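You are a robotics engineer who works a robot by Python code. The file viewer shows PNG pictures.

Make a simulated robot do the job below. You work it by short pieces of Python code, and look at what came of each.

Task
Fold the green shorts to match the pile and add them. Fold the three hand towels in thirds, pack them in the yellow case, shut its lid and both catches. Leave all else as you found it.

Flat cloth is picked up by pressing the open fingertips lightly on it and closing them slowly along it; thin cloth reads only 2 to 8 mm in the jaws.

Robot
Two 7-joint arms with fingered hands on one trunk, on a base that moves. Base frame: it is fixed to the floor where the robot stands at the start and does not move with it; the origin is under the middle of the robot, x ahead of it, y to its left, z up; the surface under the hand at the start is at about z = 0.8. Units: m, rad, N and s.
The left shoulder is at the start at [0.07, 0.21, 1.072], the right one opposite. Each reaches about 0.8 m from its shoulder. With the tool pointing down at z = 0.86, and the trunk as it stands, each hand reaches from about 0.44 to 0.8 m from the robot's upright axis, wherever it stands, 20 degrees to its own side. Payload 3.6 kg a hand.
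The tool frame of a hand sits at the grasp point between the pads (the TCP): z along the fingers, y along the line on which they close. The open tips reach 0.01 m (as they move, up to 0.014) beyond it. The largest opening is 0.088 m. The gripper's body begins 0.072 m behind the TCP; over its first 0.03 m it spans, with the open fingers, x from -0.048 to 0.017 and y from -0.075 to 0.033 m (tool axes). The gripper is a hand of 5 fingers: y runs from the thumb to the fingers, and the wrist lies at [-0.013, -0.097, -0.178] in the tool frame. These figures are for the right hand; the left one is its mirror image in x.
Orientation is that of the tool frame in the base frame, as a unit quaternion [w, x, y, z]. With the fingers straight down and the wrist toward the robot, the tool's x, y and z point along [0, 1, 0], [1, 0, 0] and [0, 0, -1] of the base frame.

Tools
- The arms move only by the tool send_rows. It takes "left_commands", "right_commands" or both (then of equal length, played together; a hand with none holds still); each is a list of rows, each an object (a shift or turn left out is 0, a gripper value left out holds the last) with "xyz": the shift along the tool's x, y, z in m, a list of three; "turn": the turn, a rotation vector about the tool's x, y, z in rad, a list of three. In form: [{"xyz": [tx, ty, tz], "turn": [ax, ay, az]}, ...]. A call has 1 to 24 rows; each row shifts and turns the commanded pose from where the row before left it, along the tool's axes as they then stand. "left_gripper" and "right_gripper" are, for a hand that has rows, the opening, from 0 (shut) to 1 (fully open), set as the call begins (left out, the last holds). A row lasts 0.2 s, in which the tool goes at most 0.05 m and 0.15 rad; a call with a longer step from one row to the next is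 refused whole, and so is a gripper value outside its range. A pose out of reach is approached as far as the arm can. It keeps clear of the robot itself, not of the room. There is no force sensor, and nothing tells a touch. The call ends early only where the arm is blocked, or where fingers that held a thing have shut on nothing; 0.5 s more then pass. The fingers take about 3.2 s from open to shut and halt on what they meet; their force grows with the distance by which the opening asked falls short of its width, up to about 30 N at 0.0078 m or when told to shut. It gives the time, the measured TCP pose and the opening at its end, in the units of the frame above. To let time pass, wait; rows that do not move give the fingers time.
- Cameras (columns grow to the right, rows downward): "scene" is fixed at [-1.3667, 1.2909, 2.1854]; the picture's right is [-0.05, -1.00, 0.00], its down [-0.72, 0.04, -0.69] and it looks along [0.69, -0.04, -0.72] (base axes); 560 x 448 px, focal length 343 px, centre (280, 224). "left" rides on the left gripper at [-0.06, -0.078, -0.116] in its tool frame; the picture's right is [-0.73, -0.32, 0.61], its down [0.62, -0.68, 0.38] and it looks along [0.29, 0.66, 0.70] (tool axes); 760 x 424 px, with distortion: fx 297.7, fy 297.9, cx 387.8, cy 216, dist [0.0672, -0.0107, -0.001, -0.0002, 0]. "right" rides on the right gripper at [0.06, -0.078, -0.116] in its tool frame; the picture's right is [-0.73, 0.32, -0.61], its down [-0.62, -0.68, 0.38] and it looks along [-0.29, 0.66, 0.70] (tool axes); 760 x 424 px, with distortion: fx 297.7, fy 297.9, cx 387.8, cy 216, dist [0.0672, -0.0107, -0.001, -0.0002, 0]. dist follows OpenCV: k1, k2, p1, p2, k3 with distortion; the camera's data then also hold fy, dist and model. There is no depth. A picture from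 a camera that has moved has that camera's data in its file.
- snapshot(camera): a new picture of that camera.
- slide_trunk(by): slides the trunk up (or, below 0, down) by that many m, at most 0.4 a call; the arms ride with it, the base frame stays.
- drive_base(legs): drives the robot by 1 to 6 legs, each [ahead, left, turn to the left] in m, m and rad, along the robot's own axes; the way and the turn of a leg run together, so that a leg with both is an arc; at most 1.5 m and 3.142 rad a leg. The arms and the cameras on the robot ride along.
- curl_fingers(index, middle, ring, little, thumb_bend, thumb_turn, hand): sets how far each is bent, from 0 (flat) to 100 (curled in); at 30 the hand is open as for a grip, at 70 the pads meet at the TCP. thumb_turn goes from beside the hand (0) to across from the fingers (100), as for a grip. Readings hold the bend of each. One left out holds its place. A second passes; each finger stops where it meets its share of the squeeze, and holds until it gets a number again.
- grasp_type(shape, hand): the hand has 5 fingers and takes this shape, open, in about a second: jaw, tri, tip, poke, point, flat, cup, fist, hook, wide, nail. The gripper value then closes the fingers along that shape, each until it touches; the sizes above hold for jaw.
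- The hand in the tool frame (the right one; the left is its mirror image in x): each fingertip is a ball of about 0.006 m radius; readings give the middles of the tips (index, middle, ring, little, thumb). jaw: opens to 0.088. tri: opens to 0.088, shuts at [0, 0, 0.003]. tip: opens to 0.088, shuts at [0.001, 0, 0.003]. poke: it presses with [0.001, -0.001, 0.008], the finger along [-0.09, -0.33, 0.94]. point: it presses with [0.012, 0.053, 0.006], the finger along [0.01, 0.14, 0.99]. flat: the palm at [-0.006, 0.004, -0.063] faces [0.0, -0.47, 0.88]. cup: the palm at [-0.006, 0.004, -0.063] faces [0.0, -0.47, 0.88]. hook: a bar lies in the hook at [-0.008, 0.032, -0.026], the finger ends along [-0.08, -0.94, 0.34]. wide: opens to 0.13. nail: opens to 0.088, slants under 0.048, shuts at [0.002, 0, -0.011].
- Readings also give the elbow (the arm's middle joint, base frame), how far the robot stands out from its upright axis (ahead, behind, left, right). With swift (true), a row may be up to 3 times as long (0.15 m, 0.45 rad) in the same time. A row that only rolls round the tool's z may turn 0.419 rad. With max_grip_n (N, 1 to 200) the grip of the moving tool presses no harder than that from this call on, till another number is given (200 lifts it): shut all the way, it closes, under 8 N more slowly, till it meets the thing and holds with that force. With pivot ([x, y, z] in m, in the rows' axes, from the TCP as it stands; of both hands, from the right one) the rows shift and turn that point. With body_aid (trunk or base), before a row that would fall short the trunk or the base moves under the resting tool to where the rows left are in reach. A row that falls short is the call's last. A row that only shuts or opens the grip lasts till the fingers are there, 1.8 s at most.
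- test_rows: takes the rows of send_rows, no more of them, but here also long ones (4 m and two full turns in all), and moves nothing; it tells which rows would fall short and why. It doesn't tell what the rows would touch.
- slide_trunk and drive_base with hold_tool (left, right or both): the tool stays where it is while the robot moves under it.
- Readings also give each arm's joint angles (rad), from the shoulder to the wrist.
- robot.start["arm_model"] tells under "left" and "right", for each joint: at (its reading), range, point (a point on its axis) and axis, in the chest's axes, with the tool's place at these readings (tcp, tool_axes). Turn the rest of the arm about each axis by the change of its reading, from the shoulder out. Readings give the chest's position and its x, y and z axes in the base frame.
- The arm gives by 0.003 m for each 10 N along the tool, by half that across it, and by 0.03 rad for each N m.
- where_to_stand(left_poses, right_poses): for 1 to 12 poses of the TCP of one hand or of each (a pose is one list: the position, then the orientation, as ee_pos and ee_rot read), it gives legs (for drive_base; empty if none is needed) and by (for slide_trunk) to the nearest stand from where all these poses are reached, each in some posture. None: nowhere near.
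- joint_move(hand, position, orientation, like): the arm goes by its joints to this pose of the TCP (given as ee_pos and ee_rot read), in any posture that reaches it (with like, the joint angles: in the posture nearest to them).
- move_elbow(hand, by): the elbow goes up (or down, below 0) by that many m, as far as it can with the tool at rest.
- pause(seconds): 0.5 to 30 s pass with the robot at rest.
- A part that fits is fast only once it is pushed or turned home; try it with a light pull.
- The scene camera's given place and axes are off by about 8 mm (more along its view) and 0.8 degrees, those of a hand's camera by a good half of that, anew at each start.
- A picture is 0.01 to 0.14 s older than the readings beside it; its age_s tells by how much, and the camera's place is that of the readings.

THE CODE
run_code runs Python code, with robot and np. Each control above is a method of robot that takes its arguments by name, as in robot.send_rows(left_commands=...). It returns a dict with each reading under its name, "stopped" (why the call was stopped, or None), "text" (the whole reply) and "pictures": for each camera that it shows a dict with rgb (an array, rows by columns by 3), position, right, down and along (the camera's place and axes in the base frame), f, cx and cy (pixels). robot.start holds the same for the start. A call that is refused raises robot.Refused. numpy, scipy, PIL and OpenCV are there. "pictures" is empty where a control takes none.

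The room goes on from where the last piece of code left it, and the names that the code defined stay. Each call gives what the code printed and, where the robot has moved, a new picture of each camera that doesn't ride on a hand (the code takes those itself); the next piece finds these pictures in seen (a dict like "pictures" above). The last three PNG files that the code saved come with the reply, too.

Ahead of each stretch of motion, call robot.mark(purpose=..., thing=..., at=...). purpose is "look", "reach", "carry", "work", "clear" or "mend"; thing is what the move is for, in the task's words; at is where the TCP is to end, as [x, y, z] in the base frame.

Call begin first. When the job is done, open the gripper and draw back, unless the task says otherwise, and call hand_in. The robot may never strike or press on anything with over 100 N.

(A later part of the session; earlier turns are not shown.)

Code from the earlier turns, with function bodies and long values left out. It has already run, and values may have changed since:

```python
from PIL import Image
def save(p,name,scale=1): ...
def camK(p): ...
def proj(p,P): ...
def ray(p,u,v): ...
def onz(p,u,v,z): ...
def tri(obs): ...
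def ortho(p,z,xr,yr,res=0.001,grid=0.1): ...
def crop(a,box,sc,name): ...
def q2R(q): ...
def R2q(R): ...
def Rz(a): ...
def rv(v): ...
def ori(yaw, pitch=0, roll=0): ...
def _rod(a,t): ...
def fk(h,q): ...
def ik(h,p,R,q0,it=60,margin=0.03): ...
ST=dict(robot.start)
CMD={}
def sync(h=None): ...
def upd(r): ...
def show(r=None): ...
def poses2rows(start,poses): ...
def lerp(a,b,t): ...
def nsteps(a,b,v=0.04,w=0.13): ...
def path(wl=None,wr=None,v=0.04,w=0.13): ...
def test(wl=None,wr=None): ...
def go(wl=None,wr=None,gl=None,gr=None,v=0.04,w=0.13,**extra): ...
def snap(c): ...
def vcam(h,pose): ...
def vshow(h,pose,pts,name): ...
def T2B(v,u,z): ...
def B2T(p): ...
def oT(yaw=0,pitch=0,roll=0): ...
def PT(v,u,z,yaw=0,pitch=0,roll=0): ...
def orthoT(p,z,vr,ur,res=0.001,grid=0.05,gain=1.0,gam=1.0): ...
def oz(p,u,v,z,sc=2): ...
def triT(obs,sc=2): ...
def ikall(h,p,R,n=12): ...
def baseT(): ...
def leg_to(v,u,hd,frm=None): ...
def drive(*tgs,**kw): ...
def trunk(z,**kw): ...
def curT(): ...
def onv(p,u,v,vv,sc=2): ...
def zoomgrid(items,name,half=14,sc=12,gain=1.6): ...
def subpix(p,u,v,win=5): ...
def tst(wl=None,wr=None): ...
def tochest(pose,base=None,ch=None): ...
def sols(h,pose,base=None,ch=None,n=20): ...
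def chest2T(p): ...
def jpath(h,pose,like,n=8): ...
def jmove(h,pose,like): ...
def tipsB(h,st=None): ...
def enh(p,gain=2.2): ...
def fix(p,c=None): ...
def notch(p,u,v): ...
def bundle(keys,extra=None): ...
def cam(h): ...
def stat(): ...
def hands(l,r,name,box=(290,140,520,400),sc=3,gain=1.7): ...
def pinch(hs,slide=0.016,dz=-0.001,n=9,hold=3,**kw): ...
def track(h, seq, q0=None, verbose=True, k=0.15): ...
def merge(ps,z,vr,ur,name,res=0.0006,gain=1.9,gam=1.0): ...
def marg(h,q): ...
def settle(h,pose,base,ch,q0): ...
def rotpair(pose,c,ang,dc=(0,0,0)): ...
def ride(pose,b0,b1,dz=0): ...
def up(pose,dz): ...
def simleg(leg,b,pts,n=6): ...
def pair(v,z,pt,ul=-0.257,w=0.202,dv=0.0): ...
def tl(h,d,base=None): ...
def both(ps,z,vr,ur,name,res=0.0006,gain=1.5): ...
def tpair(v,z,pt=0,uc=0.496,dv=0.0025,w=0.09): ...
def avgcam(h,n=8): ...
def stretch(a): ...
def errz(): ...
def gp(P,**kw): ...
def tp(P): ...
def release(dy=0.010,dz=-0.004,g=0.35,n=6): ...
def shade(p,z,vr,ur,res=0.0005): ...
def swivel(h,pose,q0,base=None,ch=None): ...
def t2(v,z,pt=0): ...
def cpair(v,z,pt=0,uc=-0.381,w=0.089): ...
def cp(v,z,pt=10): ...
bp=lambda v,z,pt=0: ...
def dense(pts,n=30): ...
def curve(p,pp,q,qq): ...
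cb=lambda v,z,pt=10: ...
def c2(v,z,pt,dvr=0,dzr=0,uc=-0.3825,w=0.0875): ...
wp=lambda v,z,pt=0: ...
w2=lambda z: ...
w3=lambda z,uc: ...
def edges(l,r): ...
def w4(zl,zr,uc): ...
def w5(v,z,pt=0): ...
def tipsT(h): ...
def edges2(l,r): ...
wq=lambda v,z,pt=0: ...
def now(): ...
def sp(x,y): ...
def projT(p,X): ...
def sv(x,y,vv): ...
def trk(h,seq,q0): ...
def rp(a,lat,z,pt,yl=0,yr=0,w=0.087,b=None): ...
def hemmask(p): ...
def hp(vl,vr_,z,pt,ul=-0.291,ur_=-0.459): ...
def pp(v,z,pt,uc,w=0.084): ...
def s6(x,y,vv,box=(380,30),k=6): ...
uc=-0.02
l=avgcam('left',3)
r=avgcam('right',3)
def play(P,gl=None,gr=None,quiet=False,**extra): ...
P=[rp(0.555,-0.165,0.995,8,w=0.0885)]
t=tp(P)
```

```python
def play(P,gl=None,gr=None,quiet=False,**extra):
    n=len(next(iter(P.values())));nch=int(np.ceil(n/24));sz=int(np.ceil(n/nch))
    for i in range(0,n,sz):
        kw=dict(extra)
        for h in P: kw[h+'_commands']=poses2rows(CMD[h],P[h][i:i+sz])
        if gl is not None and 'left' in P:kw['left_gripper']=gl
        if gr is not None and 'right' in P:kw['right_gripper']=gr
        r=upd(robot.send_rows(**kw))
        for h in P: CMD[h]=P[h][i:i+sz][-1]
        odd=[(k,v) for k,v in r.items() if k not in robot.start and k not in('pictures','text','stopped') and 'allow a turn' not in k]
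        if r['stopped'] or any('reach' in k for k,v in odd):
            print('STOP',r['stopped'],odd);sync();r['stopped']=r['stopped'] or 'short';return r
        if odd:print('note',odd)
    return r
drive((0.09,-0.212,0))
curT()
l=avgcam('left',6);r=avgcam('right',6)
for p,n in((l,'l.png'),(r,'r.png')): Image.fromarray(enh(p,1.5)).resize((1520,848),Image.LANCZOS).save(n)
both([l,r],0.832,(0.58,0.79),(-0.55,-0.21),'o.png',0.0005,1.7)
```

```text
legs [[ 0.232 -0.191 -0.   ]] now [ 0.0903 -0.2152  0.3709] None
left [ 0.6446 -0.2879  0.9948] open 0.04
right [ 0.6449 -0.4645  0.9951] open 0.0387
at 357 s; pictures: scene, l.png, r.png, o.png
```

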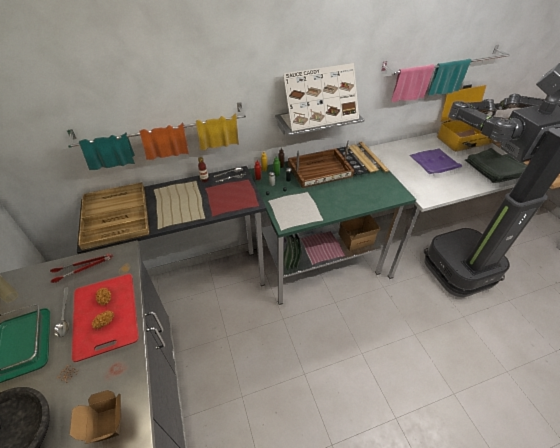

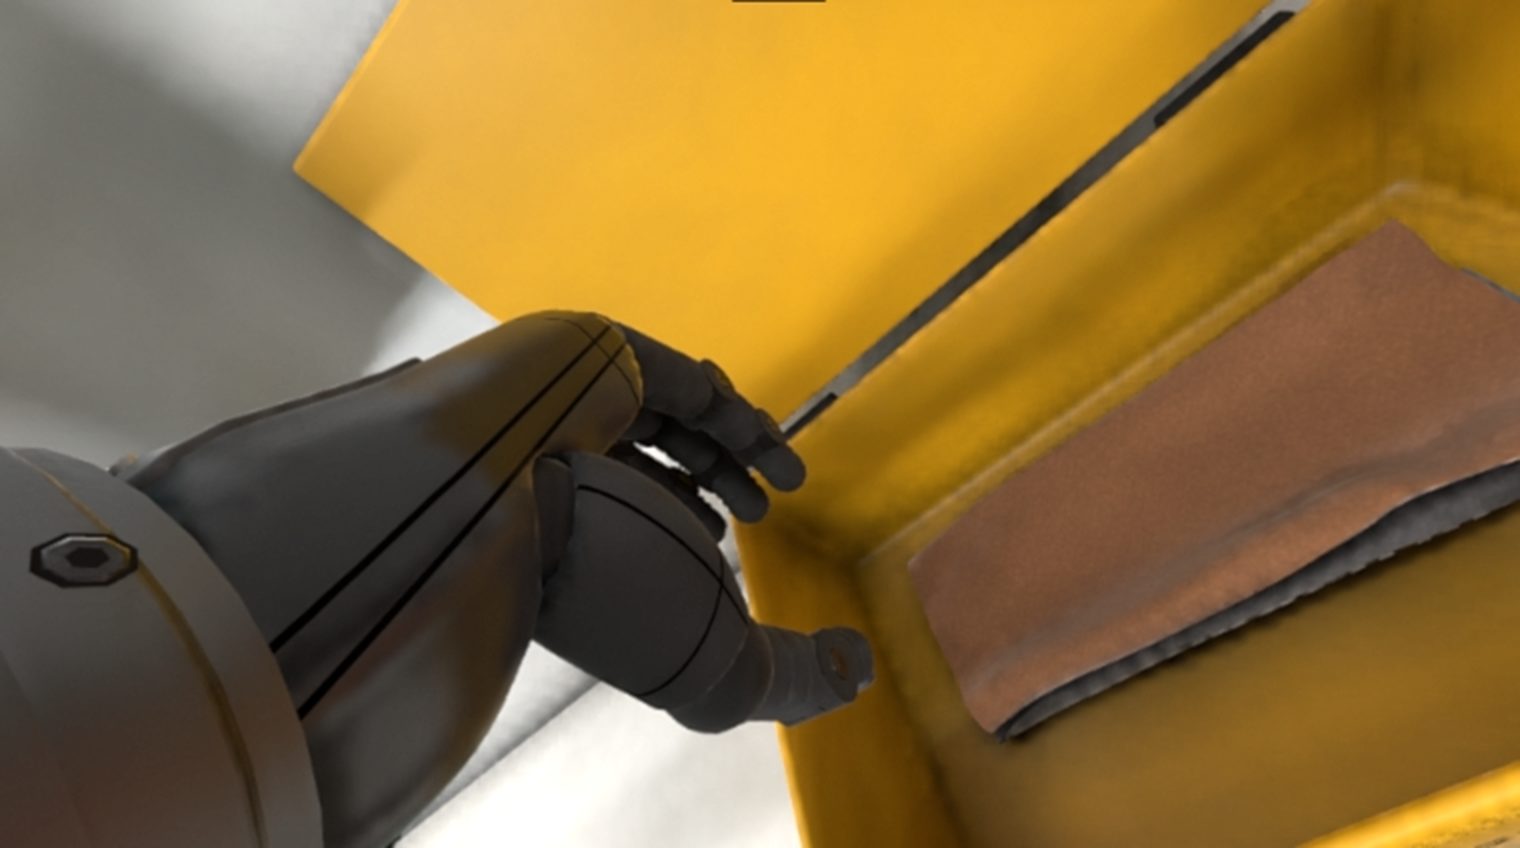

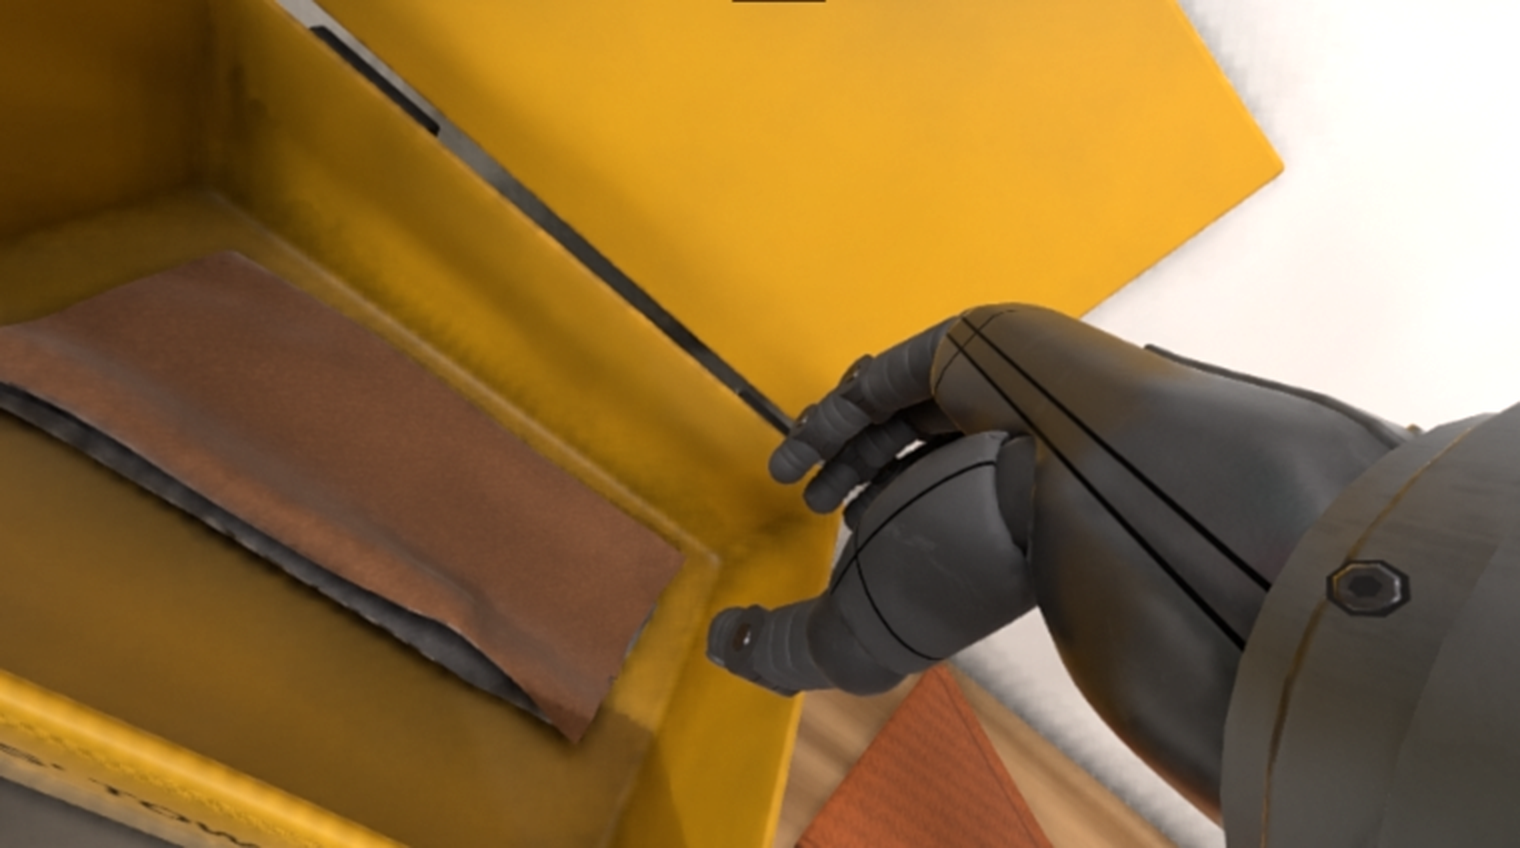

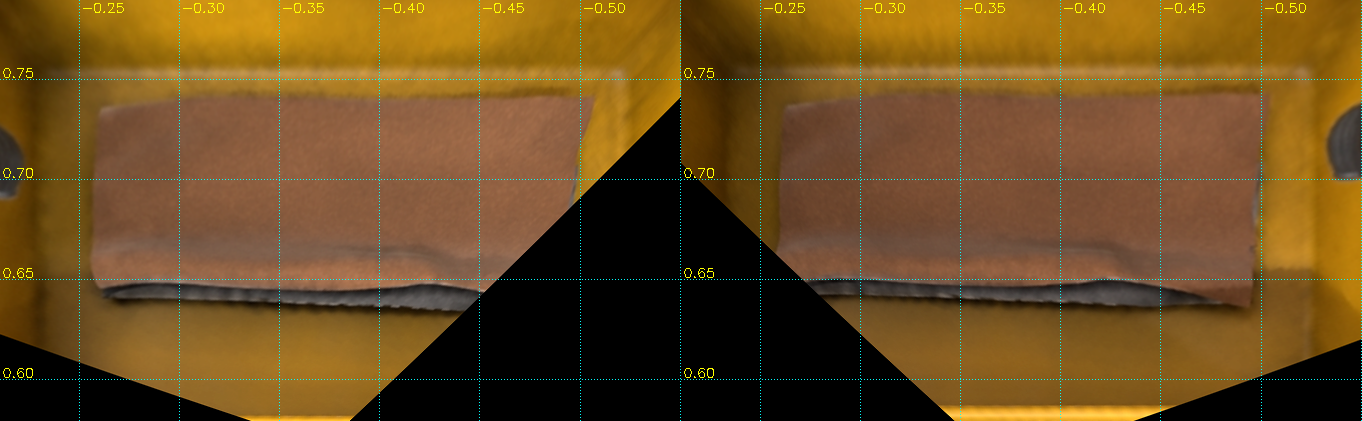

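```python
stat()
```

```text
left [ 0.6446 -0.2879  0.9948] err [0. 0. 0.] rot [0. 0. 0.] op 0.04 tips [[-0.0051, 0.0259, 0.0034], [0.0095, 0.0251, 0.0027], [-0.0001, -0.0269, 0.0016]]
right [ 0.6449 -0.4645  0.9951] err [0. 0. 0.] rot [0. 0. 0.] op 0.0387 tips [[0.0053, 0.0248, 0.004], [-0.0099, 0.0264, 0.0046], [0.0, -0.0265, 0.0026]]
at 357 s; pictures: none, as the robot has not moved
```

```python
s=snap('scene');save(s,'s.png',2)
l=avgcam('left',4);r=avgcam('right',4)
Image.fromarray(np.vstack([enh(l,1.6),enh(r,1.6)])).resize((1140,1272),Image.BICUBIC).save('h.png')
both([l,r],0.83,(0.55,0.80),(-0.56,-0.2),'o.png',res=0.0006,gain=1.8)
print(baseT(),ST['chest position'])
```

```text
[ 0.09028653 -0.21515304  0.37093093] [0.1482, -0.1785, 1.2387]
at 357 s; pictures: s.png, h.png, o.png
```

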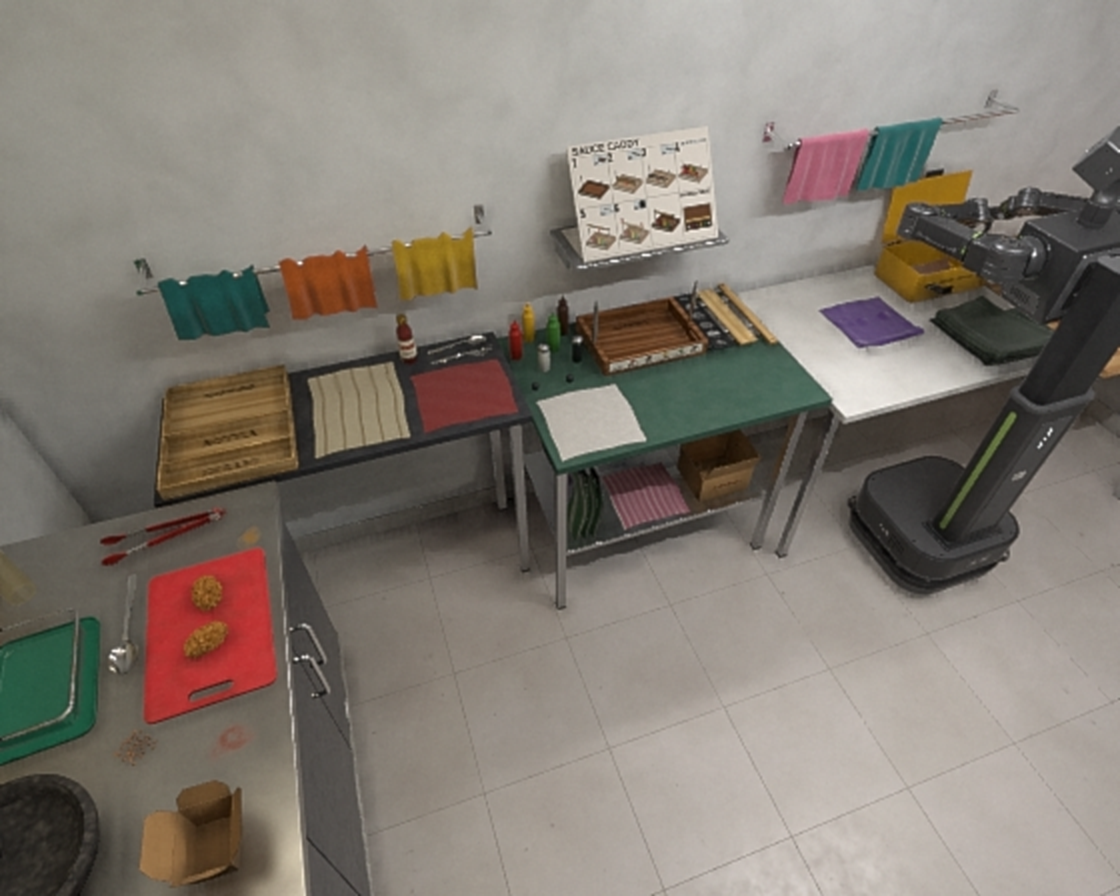

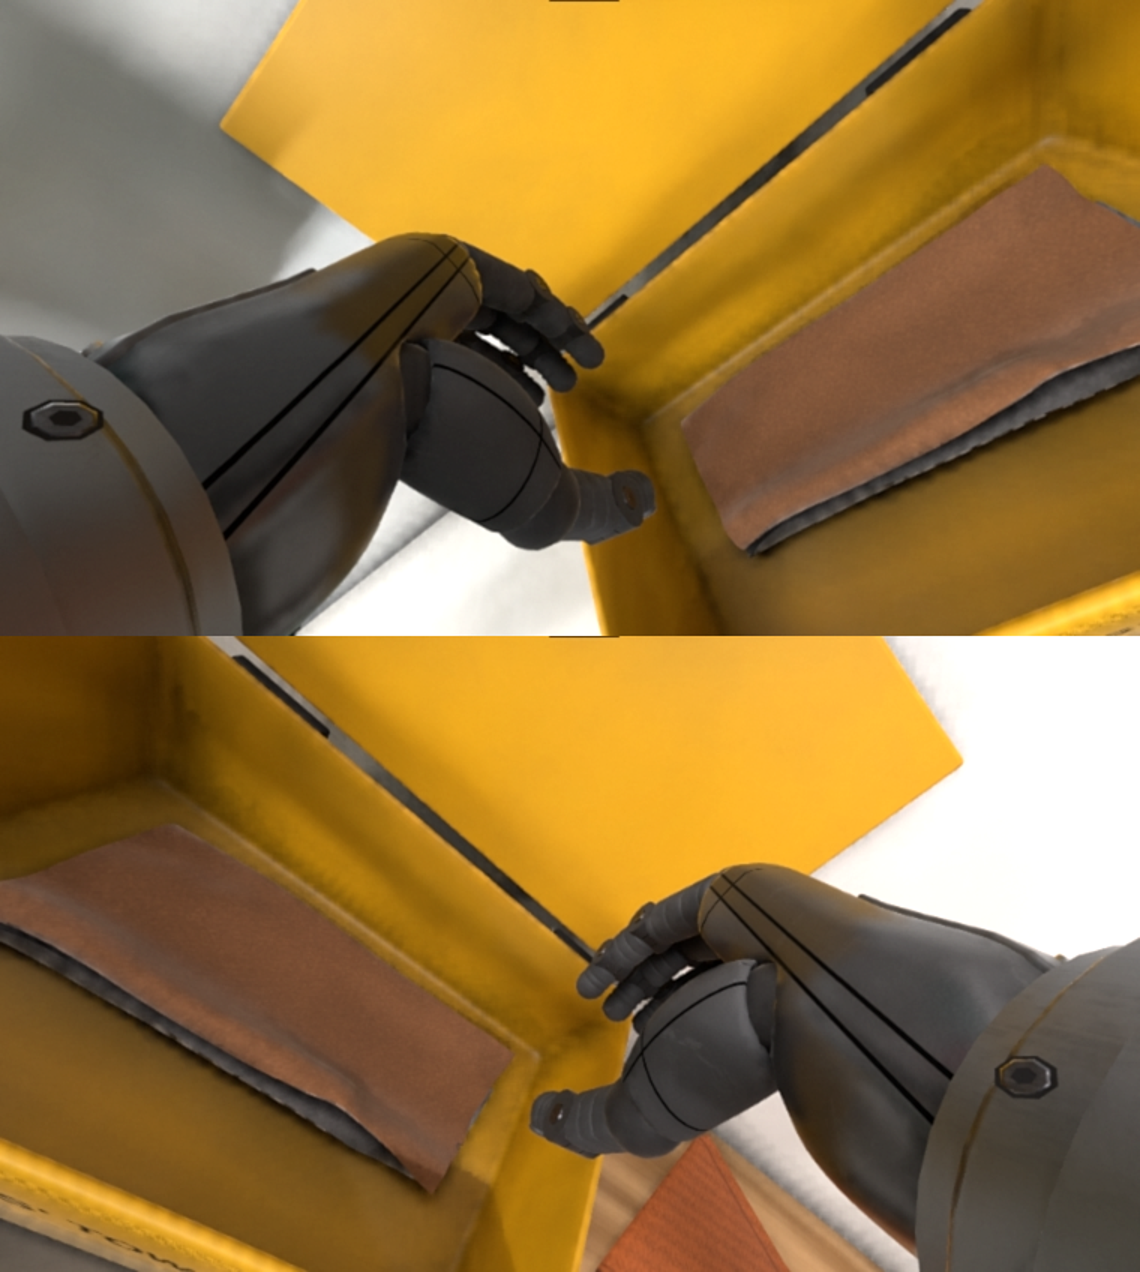

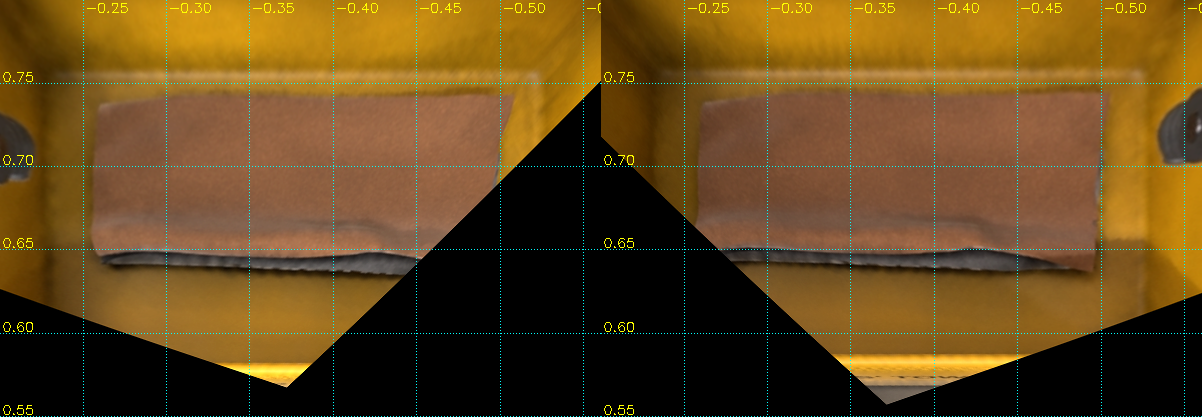

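```python
P=[c2(0.700,0.90,2,uc=-0.380,w=0.087),c2(0.706,0.852,-3,uc=-0.380,w=0.087),c2(0.706,0.838,-3,uc=-0.380,w=0.087)]
t=tp(P);print(t[:300])
if t.startswith('every row'):
    robot.mark(purpose='mend',thing='brown napkin (put in the case by mistake)',at=[float(x) for x in T2B(0.706,-0.38,0.838)])
    gp(P,v=[0.04,0.025,0.007]);stat()
    for h in('left','right'):print(np.round(tipsT(h),4))
    l=avgcam('left',3);r=avgcam('right',3);hands(l,r,'h.png',box=(250,120,560,400),sc=2,gain=2.2)
```

```text
every row is in reach
left [ 0.7066 -0.2922  0.8376] err [ 0.0006  0.0008 -0.0004] rot [-0.002 -0.003 -0.   ] op 0.04 tips [[-0.0051, 0.0259, 0.0034], [0.0095, 0.0251, 0.0027], [-0.0001, -0.0269, 0.0016]]
right [ 0.706  -0.4666  0.8379] err [-0.      0.0004 -0.0001] rot [ 0.    -0.    -0.002] op 0.0387 tips [[0.0053, 0.0248, 0.004], [-0.0099, 0.0264, 0.0046], [0.0, -0.0265, 0.0026]]
[[ 0.7323 -0.2973  0.8269]
 [ 0.7315 -0.2827  0.8276]
 [ 0.7316 -0.2678  0.8305]
 [ 0.7351 -0.2562  0.8408]
 [ 0.6797 -0.2923  0.8314]]
[[ 0.7305 -0.4613  0.8266]
 [ 0.7321 -0.4765  0.8259]
 [ 0.7322 -0.4898  0.8298]
 [ 0.734  -0.503   0.8411]
 [ 0.6794 -0.4667  0.8307]]
at 360 s; pictures: scene, h.png
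```

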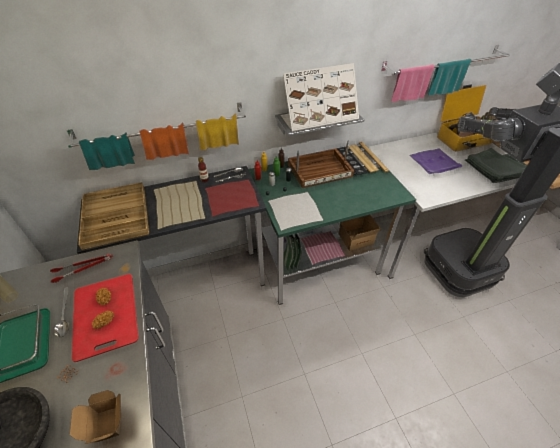

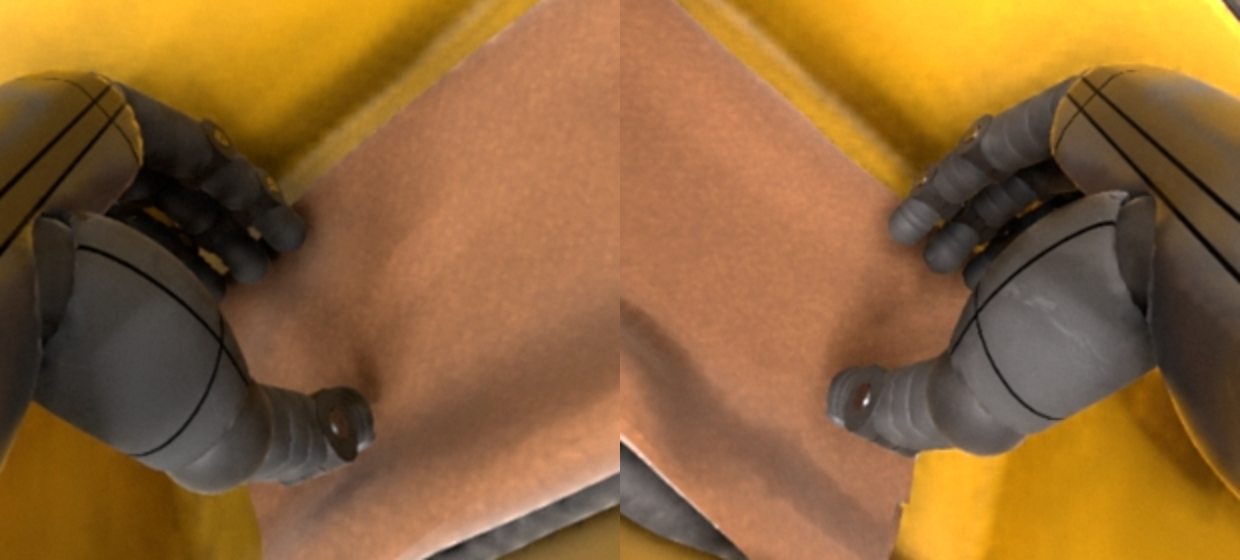

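```python
gp([c2(0.706,0.833,-3,uc=-0.380,w=0.087,dzr=-0.0005)],v=0.005);stat()
pinch(['left','right'],slide=0,dz=0.0,n=9,hold=3,max_grip_n=10);stat()
l=avgcam('left',3);r=avgcam('right',3);hands(l,r,'h0.png',box=(250,120,560,400),sc=2,gain=2.2)
gp([c2(0.703,0.885,0,uc=-0.380,w=0.087)],v=0.018);stat()
l=avgcam('left',3);r=avgcam('right',3)
Image.fromarray(np.vstack([enh(l,2),enh(r,2)])).resize((1140,1272),Image.BICUBIC).save('h.png')
```

```text
left [ 0.7062 -0.2922  0.8323] err [ 0.0002  0.0008 -0.0007] rot [-0.002 -0.003  0.002] op 0.04 tips [[-0.0051, 0.0259, 0.0034], [0.0095, 0.0251, 0.0027], [-0.0001, -0.0269, 0.0016]]
right [ 0.7059 -0.4671  0.8322] err [-0.0001 -0.0001 -0.0003] rot [ 0.    -0.    -0.002] op 0.0387 tips [[0.0053, 0.0248, 0.004], [-0.0099, 0.0264, 0.0046], [0.0, -0.0265, 0.0026]]
left [ 0.7063 -0.2923  0.8324] err [ 0.0003  0.0007 -0.0006] rot [-0.002 -0.003 -0.   ] op 0.0 tips [[-0.0068, 0.0009, 0.0035], [0.0091, 0.0003, 0.004], [0.0005, -0.0004, 0.0031]]
right [ 0.706  -0.4673  0.8323] err [ 0.     -0.0003 -0.0002] rot [ 0.    -0.    -0.002] op 0.0 tips [[0.0056, 0.0015, 0.0033], [-0.009, 0.0017, 0.003], [-0.0024, -0.0047, 0.0025]]
left [ 0.7033 -0.292   0.8847] err [ 0.0003  0.001  -0.0003] rot [-0.001 -0.002 -0.   ] op 0.0 tips [[-0.0053, 0.0029, 0.0045], [0.0101, 0.0029, 0.0037], [0.001, -0.003, 0.0018]]
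right [ 0.7029 -0.4671  0.885 ] err [-0.0001 -0.0001  0.    ] rot [ 0.    -0.003 -0.002] op 0.0 tips [[0.0056, 0.0015, 0.0033], [-0.009, 0.0017, 0.003], [-0.0024, -0.0047, 0.0025]]
at 376 s; pictures: scene, h0.png, h.png
```

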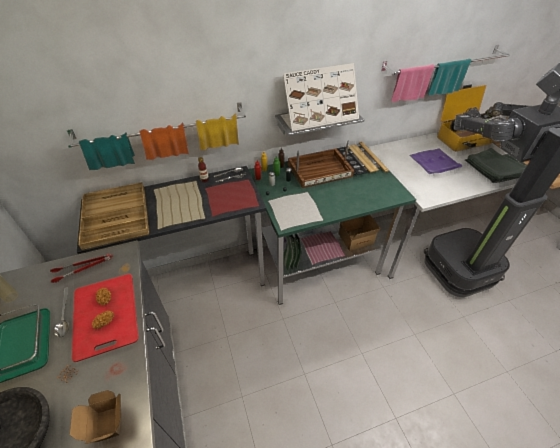

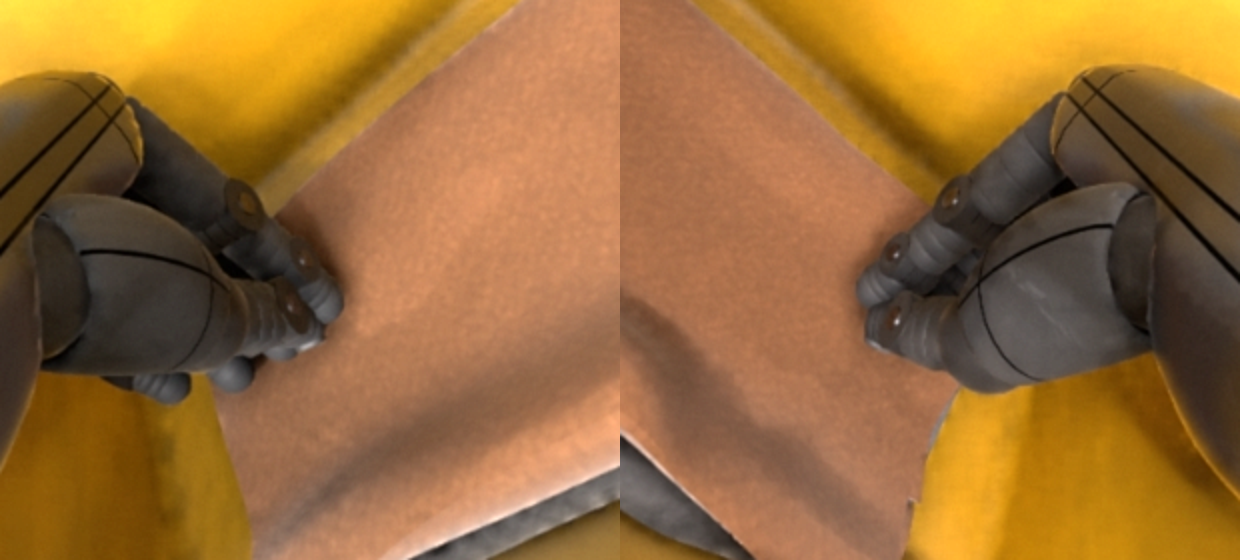

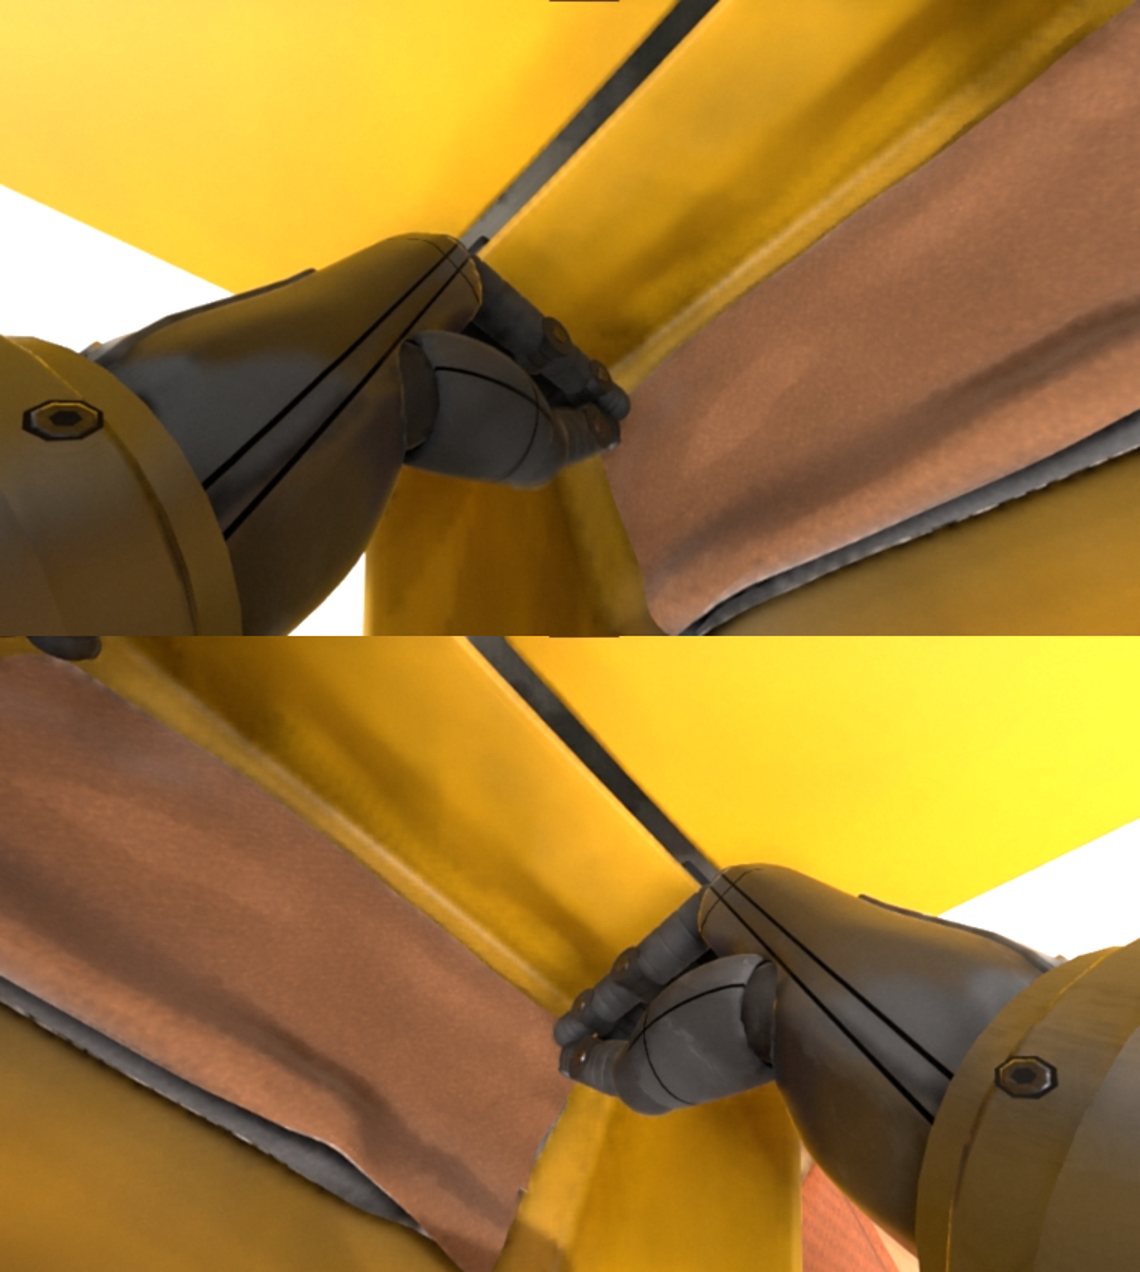

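```python
P=[c2(0.719,0.860,-2,uc=-0.380,w=0.087),c2(0.722,0.840,-2,uc=-0.380,w=0.087),c2(0.722,0.826,-2,uc=-0.380,w=0.087)]
t=tp(P);print(t[:300])
if t.startswith('every row'):
    robot.mark(purpose='mend',thing='brown napkin (put in the case by mistake)',at=[float(x) for x in T2B(0.722,-0.38,0.825)])
    gp(P,v=[0.005,0.007,0.005],gl=0.47,gr=0.47);stat()
    for h in('left','right'):print(np.round(tipsT(h),4))
    l=avgcam('left',2);r=avgcam('right',2);hands(l,r,'h.png',box=(250,120,560,400),sc=2,gain=2.2)
```

```text
every row is in reach
left [ 0.7219 -0.293   0.8256] err [-0.0001  0.     -0.0004] rot [-0.011  0.002 -0.   ] op 0.041 tips [[-0.0054, 0.0264, 0.0037], [0.0087, 0.0278, 0.0027], [-0.0002, -0.0267, 0.003]]
right [ 0.7213 -0.4676  0.8259] err [-0.0007 -0.0006 -0.0001] rot [-0.006 -0.002 -0.002] op 0.0413 tips [[0.0056, 0.0269, 0.0035], [-0.0088, 0.0272, 0.0029], [-0.0001, -0.0271, 0.0025]]
[[ 0.7482 -0.2983  0.8153]
 [ 0.7496 -0.2842  0.8162]
 [ 0.7492 -0.2698  0.8192]
 [ 0.7513 -0.2567  0.8289]
 [ 0.6951 -0.2932  0.8172]]
[[ 0.7481 -0.4619  0.8156]
 [ 0.7484 -0.4763  0.8162]
 [ 0.7482 -0.4904  0.8188]
 [ 0.7507 -0.5038  0.8294]
 [ 0.6941 -0.4677  0.8182]]
at 379 s; pictures: scene, h.png
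```

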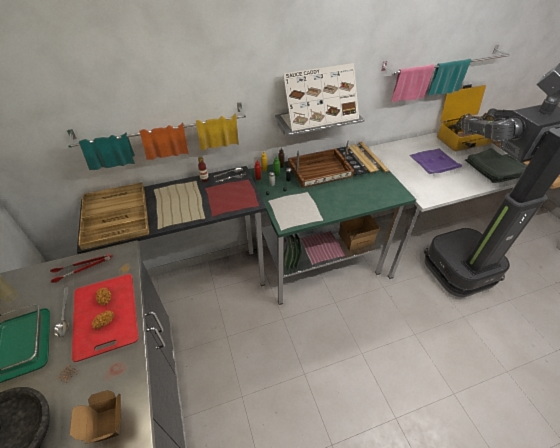

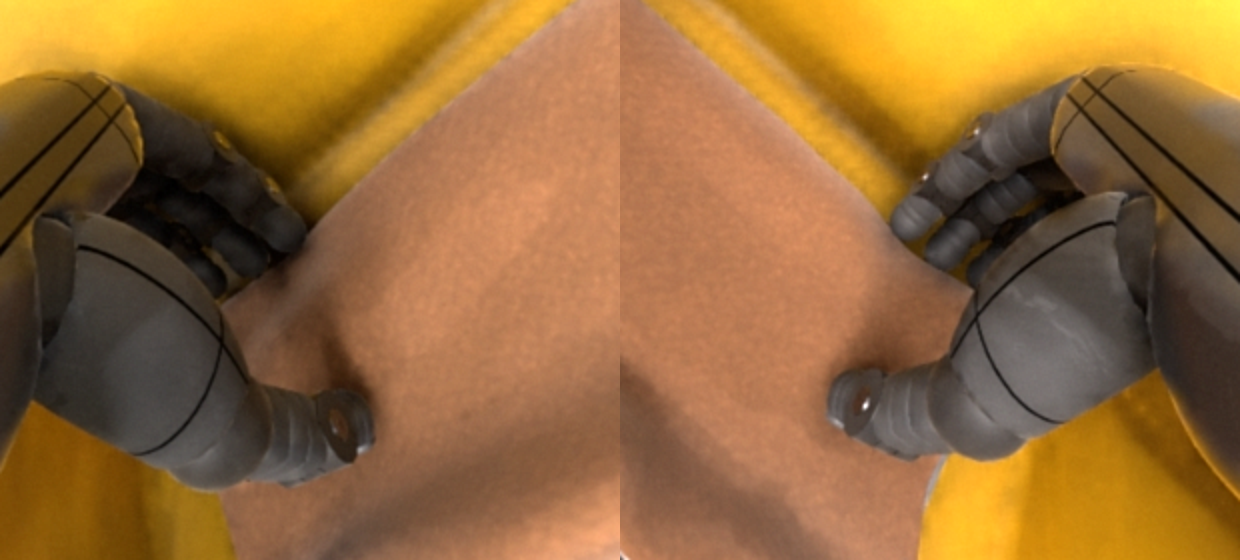

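```python
gp([c2(0.722,0.8228,-2,uc=-0.380,w=0.087,dzr=-0.0008)],v=0.004);stat()
pinch(['left','right'],slide=0,dz=0.0,n=9,hold=3,max_grip_n=10);stat()
l=avgcam('left',2);r=avgcam('right',2);hands(l,r,'h0.png',box=(250,120,560,400),sc=2,gain=2.2)
```

```text
left [ 0.7221 -0.2929  0.8234] err [0.0001 0.0001 0.0006] rot [-0.011 -0.001 -0.   ] op 0.0406 tips [[-0.0054, 0.0264, 0.0037], [0.0096, 0.0262, 0.0031], [-0.0002, -0.0267, 0.003]]
right [ 0.721  -0.4673  0.8227] err [-0.001  -0.0003  0.0007] rot [-0.008 -0.001 -0.   ] op 0.0416 tips [[0.0056, 0.0269, 0.0035], [-0.0088, 0.0272, 0.0029], [-0.0001, -0.0271, 0.0025]]
left [ 0.7228 -0.2927  0.8219] err [ 0.0008  0.0003 -0.0009] rot [-0.002 -0.003 -0.   ] op 0.0 tips [[-0.0069, 0.0015, 0.003], [0.0085, 0.0031, 0.0026], [-0.0009, -0.0088, 0.0028]]
right [ 0.722  -0.467   0.8222] err [ 0.     -0.      0.0002] rot [-0.002  0.    -0.   ] op 0.0 tips [[0.0019, 0.0011, 0.003], [-0.0095, 0.0017, 0.0037], [-0.0023, -0.0105, 0.003]]
at 385 s; pictures: scene, h0.png
```

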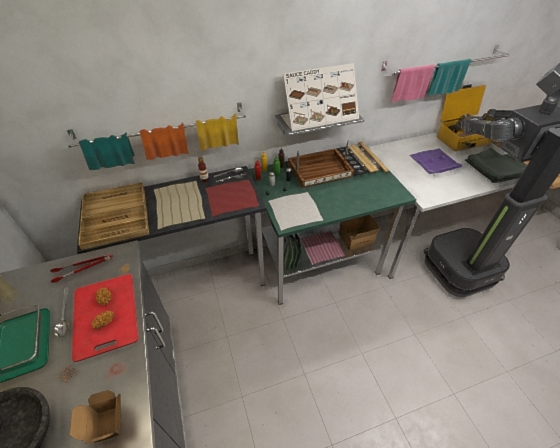

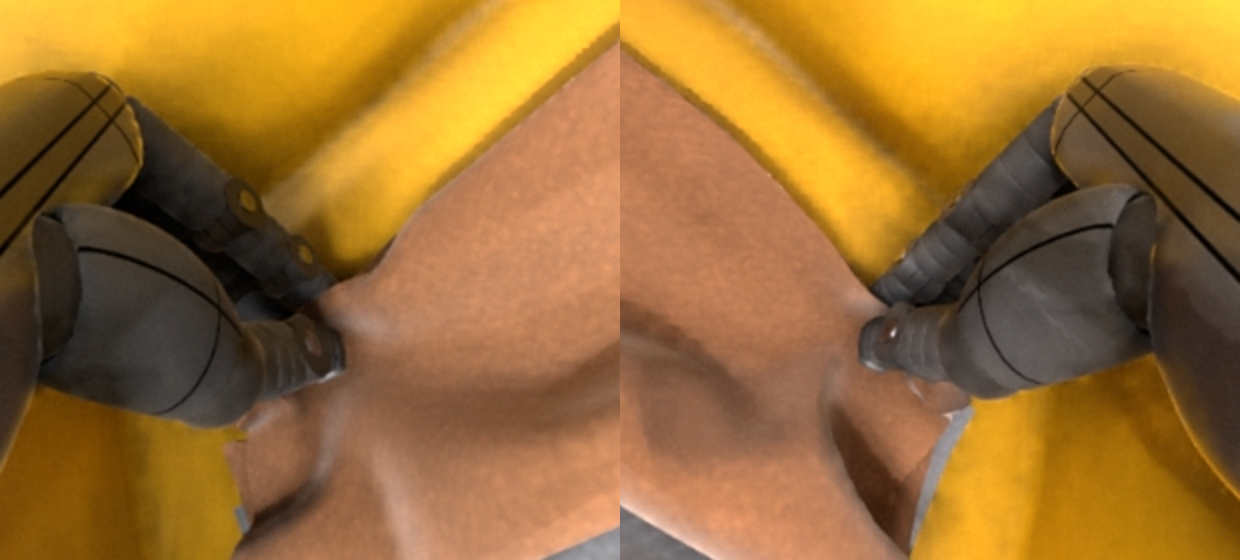

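```python
gp([c2(0.718,0.85,0,uc=-0.380,w=0.087),c2(0.70,0.93,4,uc=-0.380,w=0.087)],v=[0.012,0.022]);stat()
l=avgcam('left',2);r=avgcam('right',2)
Image.fromarray(np.vstack([enh(l,2),enh(r,2)])).resize((1140,1272),Image.BICUBIC).save('h.png')
```

```text
left [ 0.7003 -0.2919  0.9296] err [ 0.0003  0.0011 -0.0004] rot [ 0.    -0.002 -0.002] op 0.0 tips [[-0.0069, 0.0015, 0.003], [0.0085, 0.0031, 0.0026], [-0.0009, -0.0088, 0.0028]]
right [ 0.7004 -0.4668  0.9299] err [ 0.0004  0.0002 -0.0001] rot [ 0.001 -0.001  0.001] op 0.0 tips [[0.0019, 0.0011, 0.003], [-0.0095, 0.0017, 0.0037], [-0.0023, -0.0105, 0.003]]
at 388 s; pictures: scene, h.png
```

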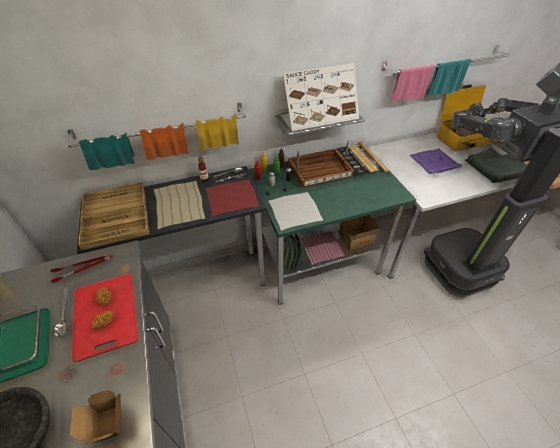

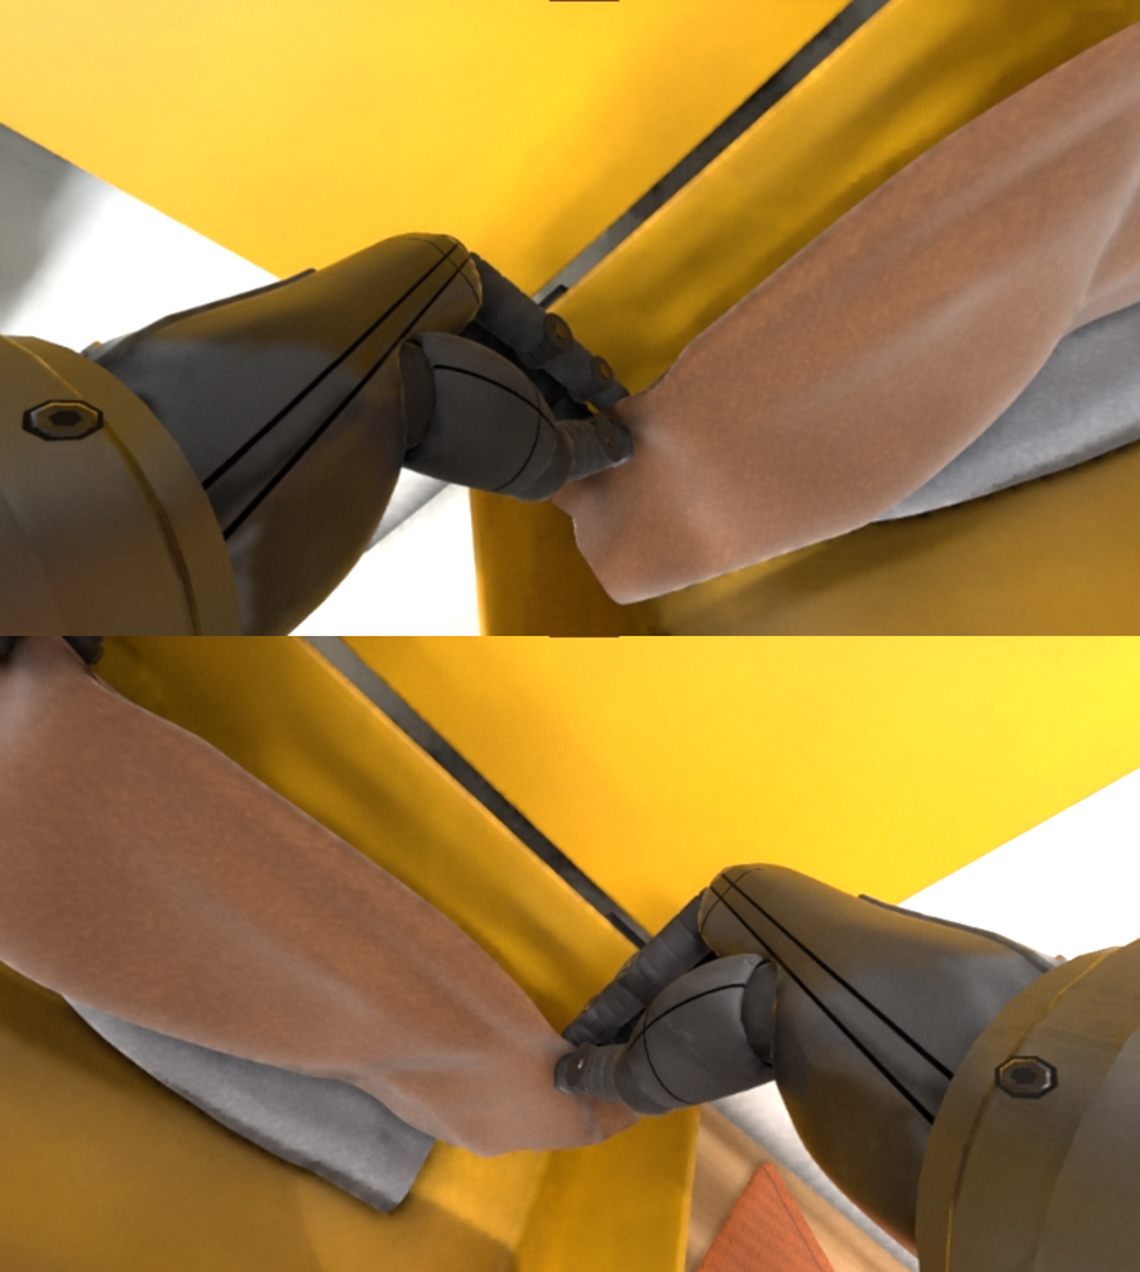

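```python
P=[c2(0.675,1.02,8,uc=-0.380,w=0.087),c2(0.640,1.095,12,uc=-0.379,w=0.087)]
t=tp(P);print(t[:200])
if t.startswith('every row'):
    robot.mark(purpose='mend',thing='brown napkin (put in the case by mistake)',at=[float(x) for x in T2B(0.64,-0.38,1.095)])
    gp(P,v=[0.03,0.03]);stat()
    l=avgcam('left',2);r=avgcam('right',2)
    Image.fromarray(np.vstack([enh(l,1.6),enh(r,1.6)])).resize((1140,1272),Image.BICUBIC).save('h.png')
    s=snap('scene');crop(s['rgb'],(400,50,540,170),7,'s.png')
```

```text
every row is in reach
left [ 0.6399 -0.2912  1.0949] err [-0.0001  0.0008 -0.0001] rot [ 0.002 -0.001 -0.001] op 0.0 tips [[-0.0069, 0.0015, 0.003], [0.0085, 0.0031, 0.0026], [-0.0009, -0.0088, 0.0028]]
right [ 0.6396 -0.4657  1.0951] err [-0.0004  0.0003  0.0001] rot [0.003 0.    0.002] op 0.0 tips [[0.0019, 0.0011, 0.003], [-0.0095, 0.0017, 0.0037], [-0.0023, -0.0105, 0.003]]
at 393 s; pictures: scene, h.png, s.png
```

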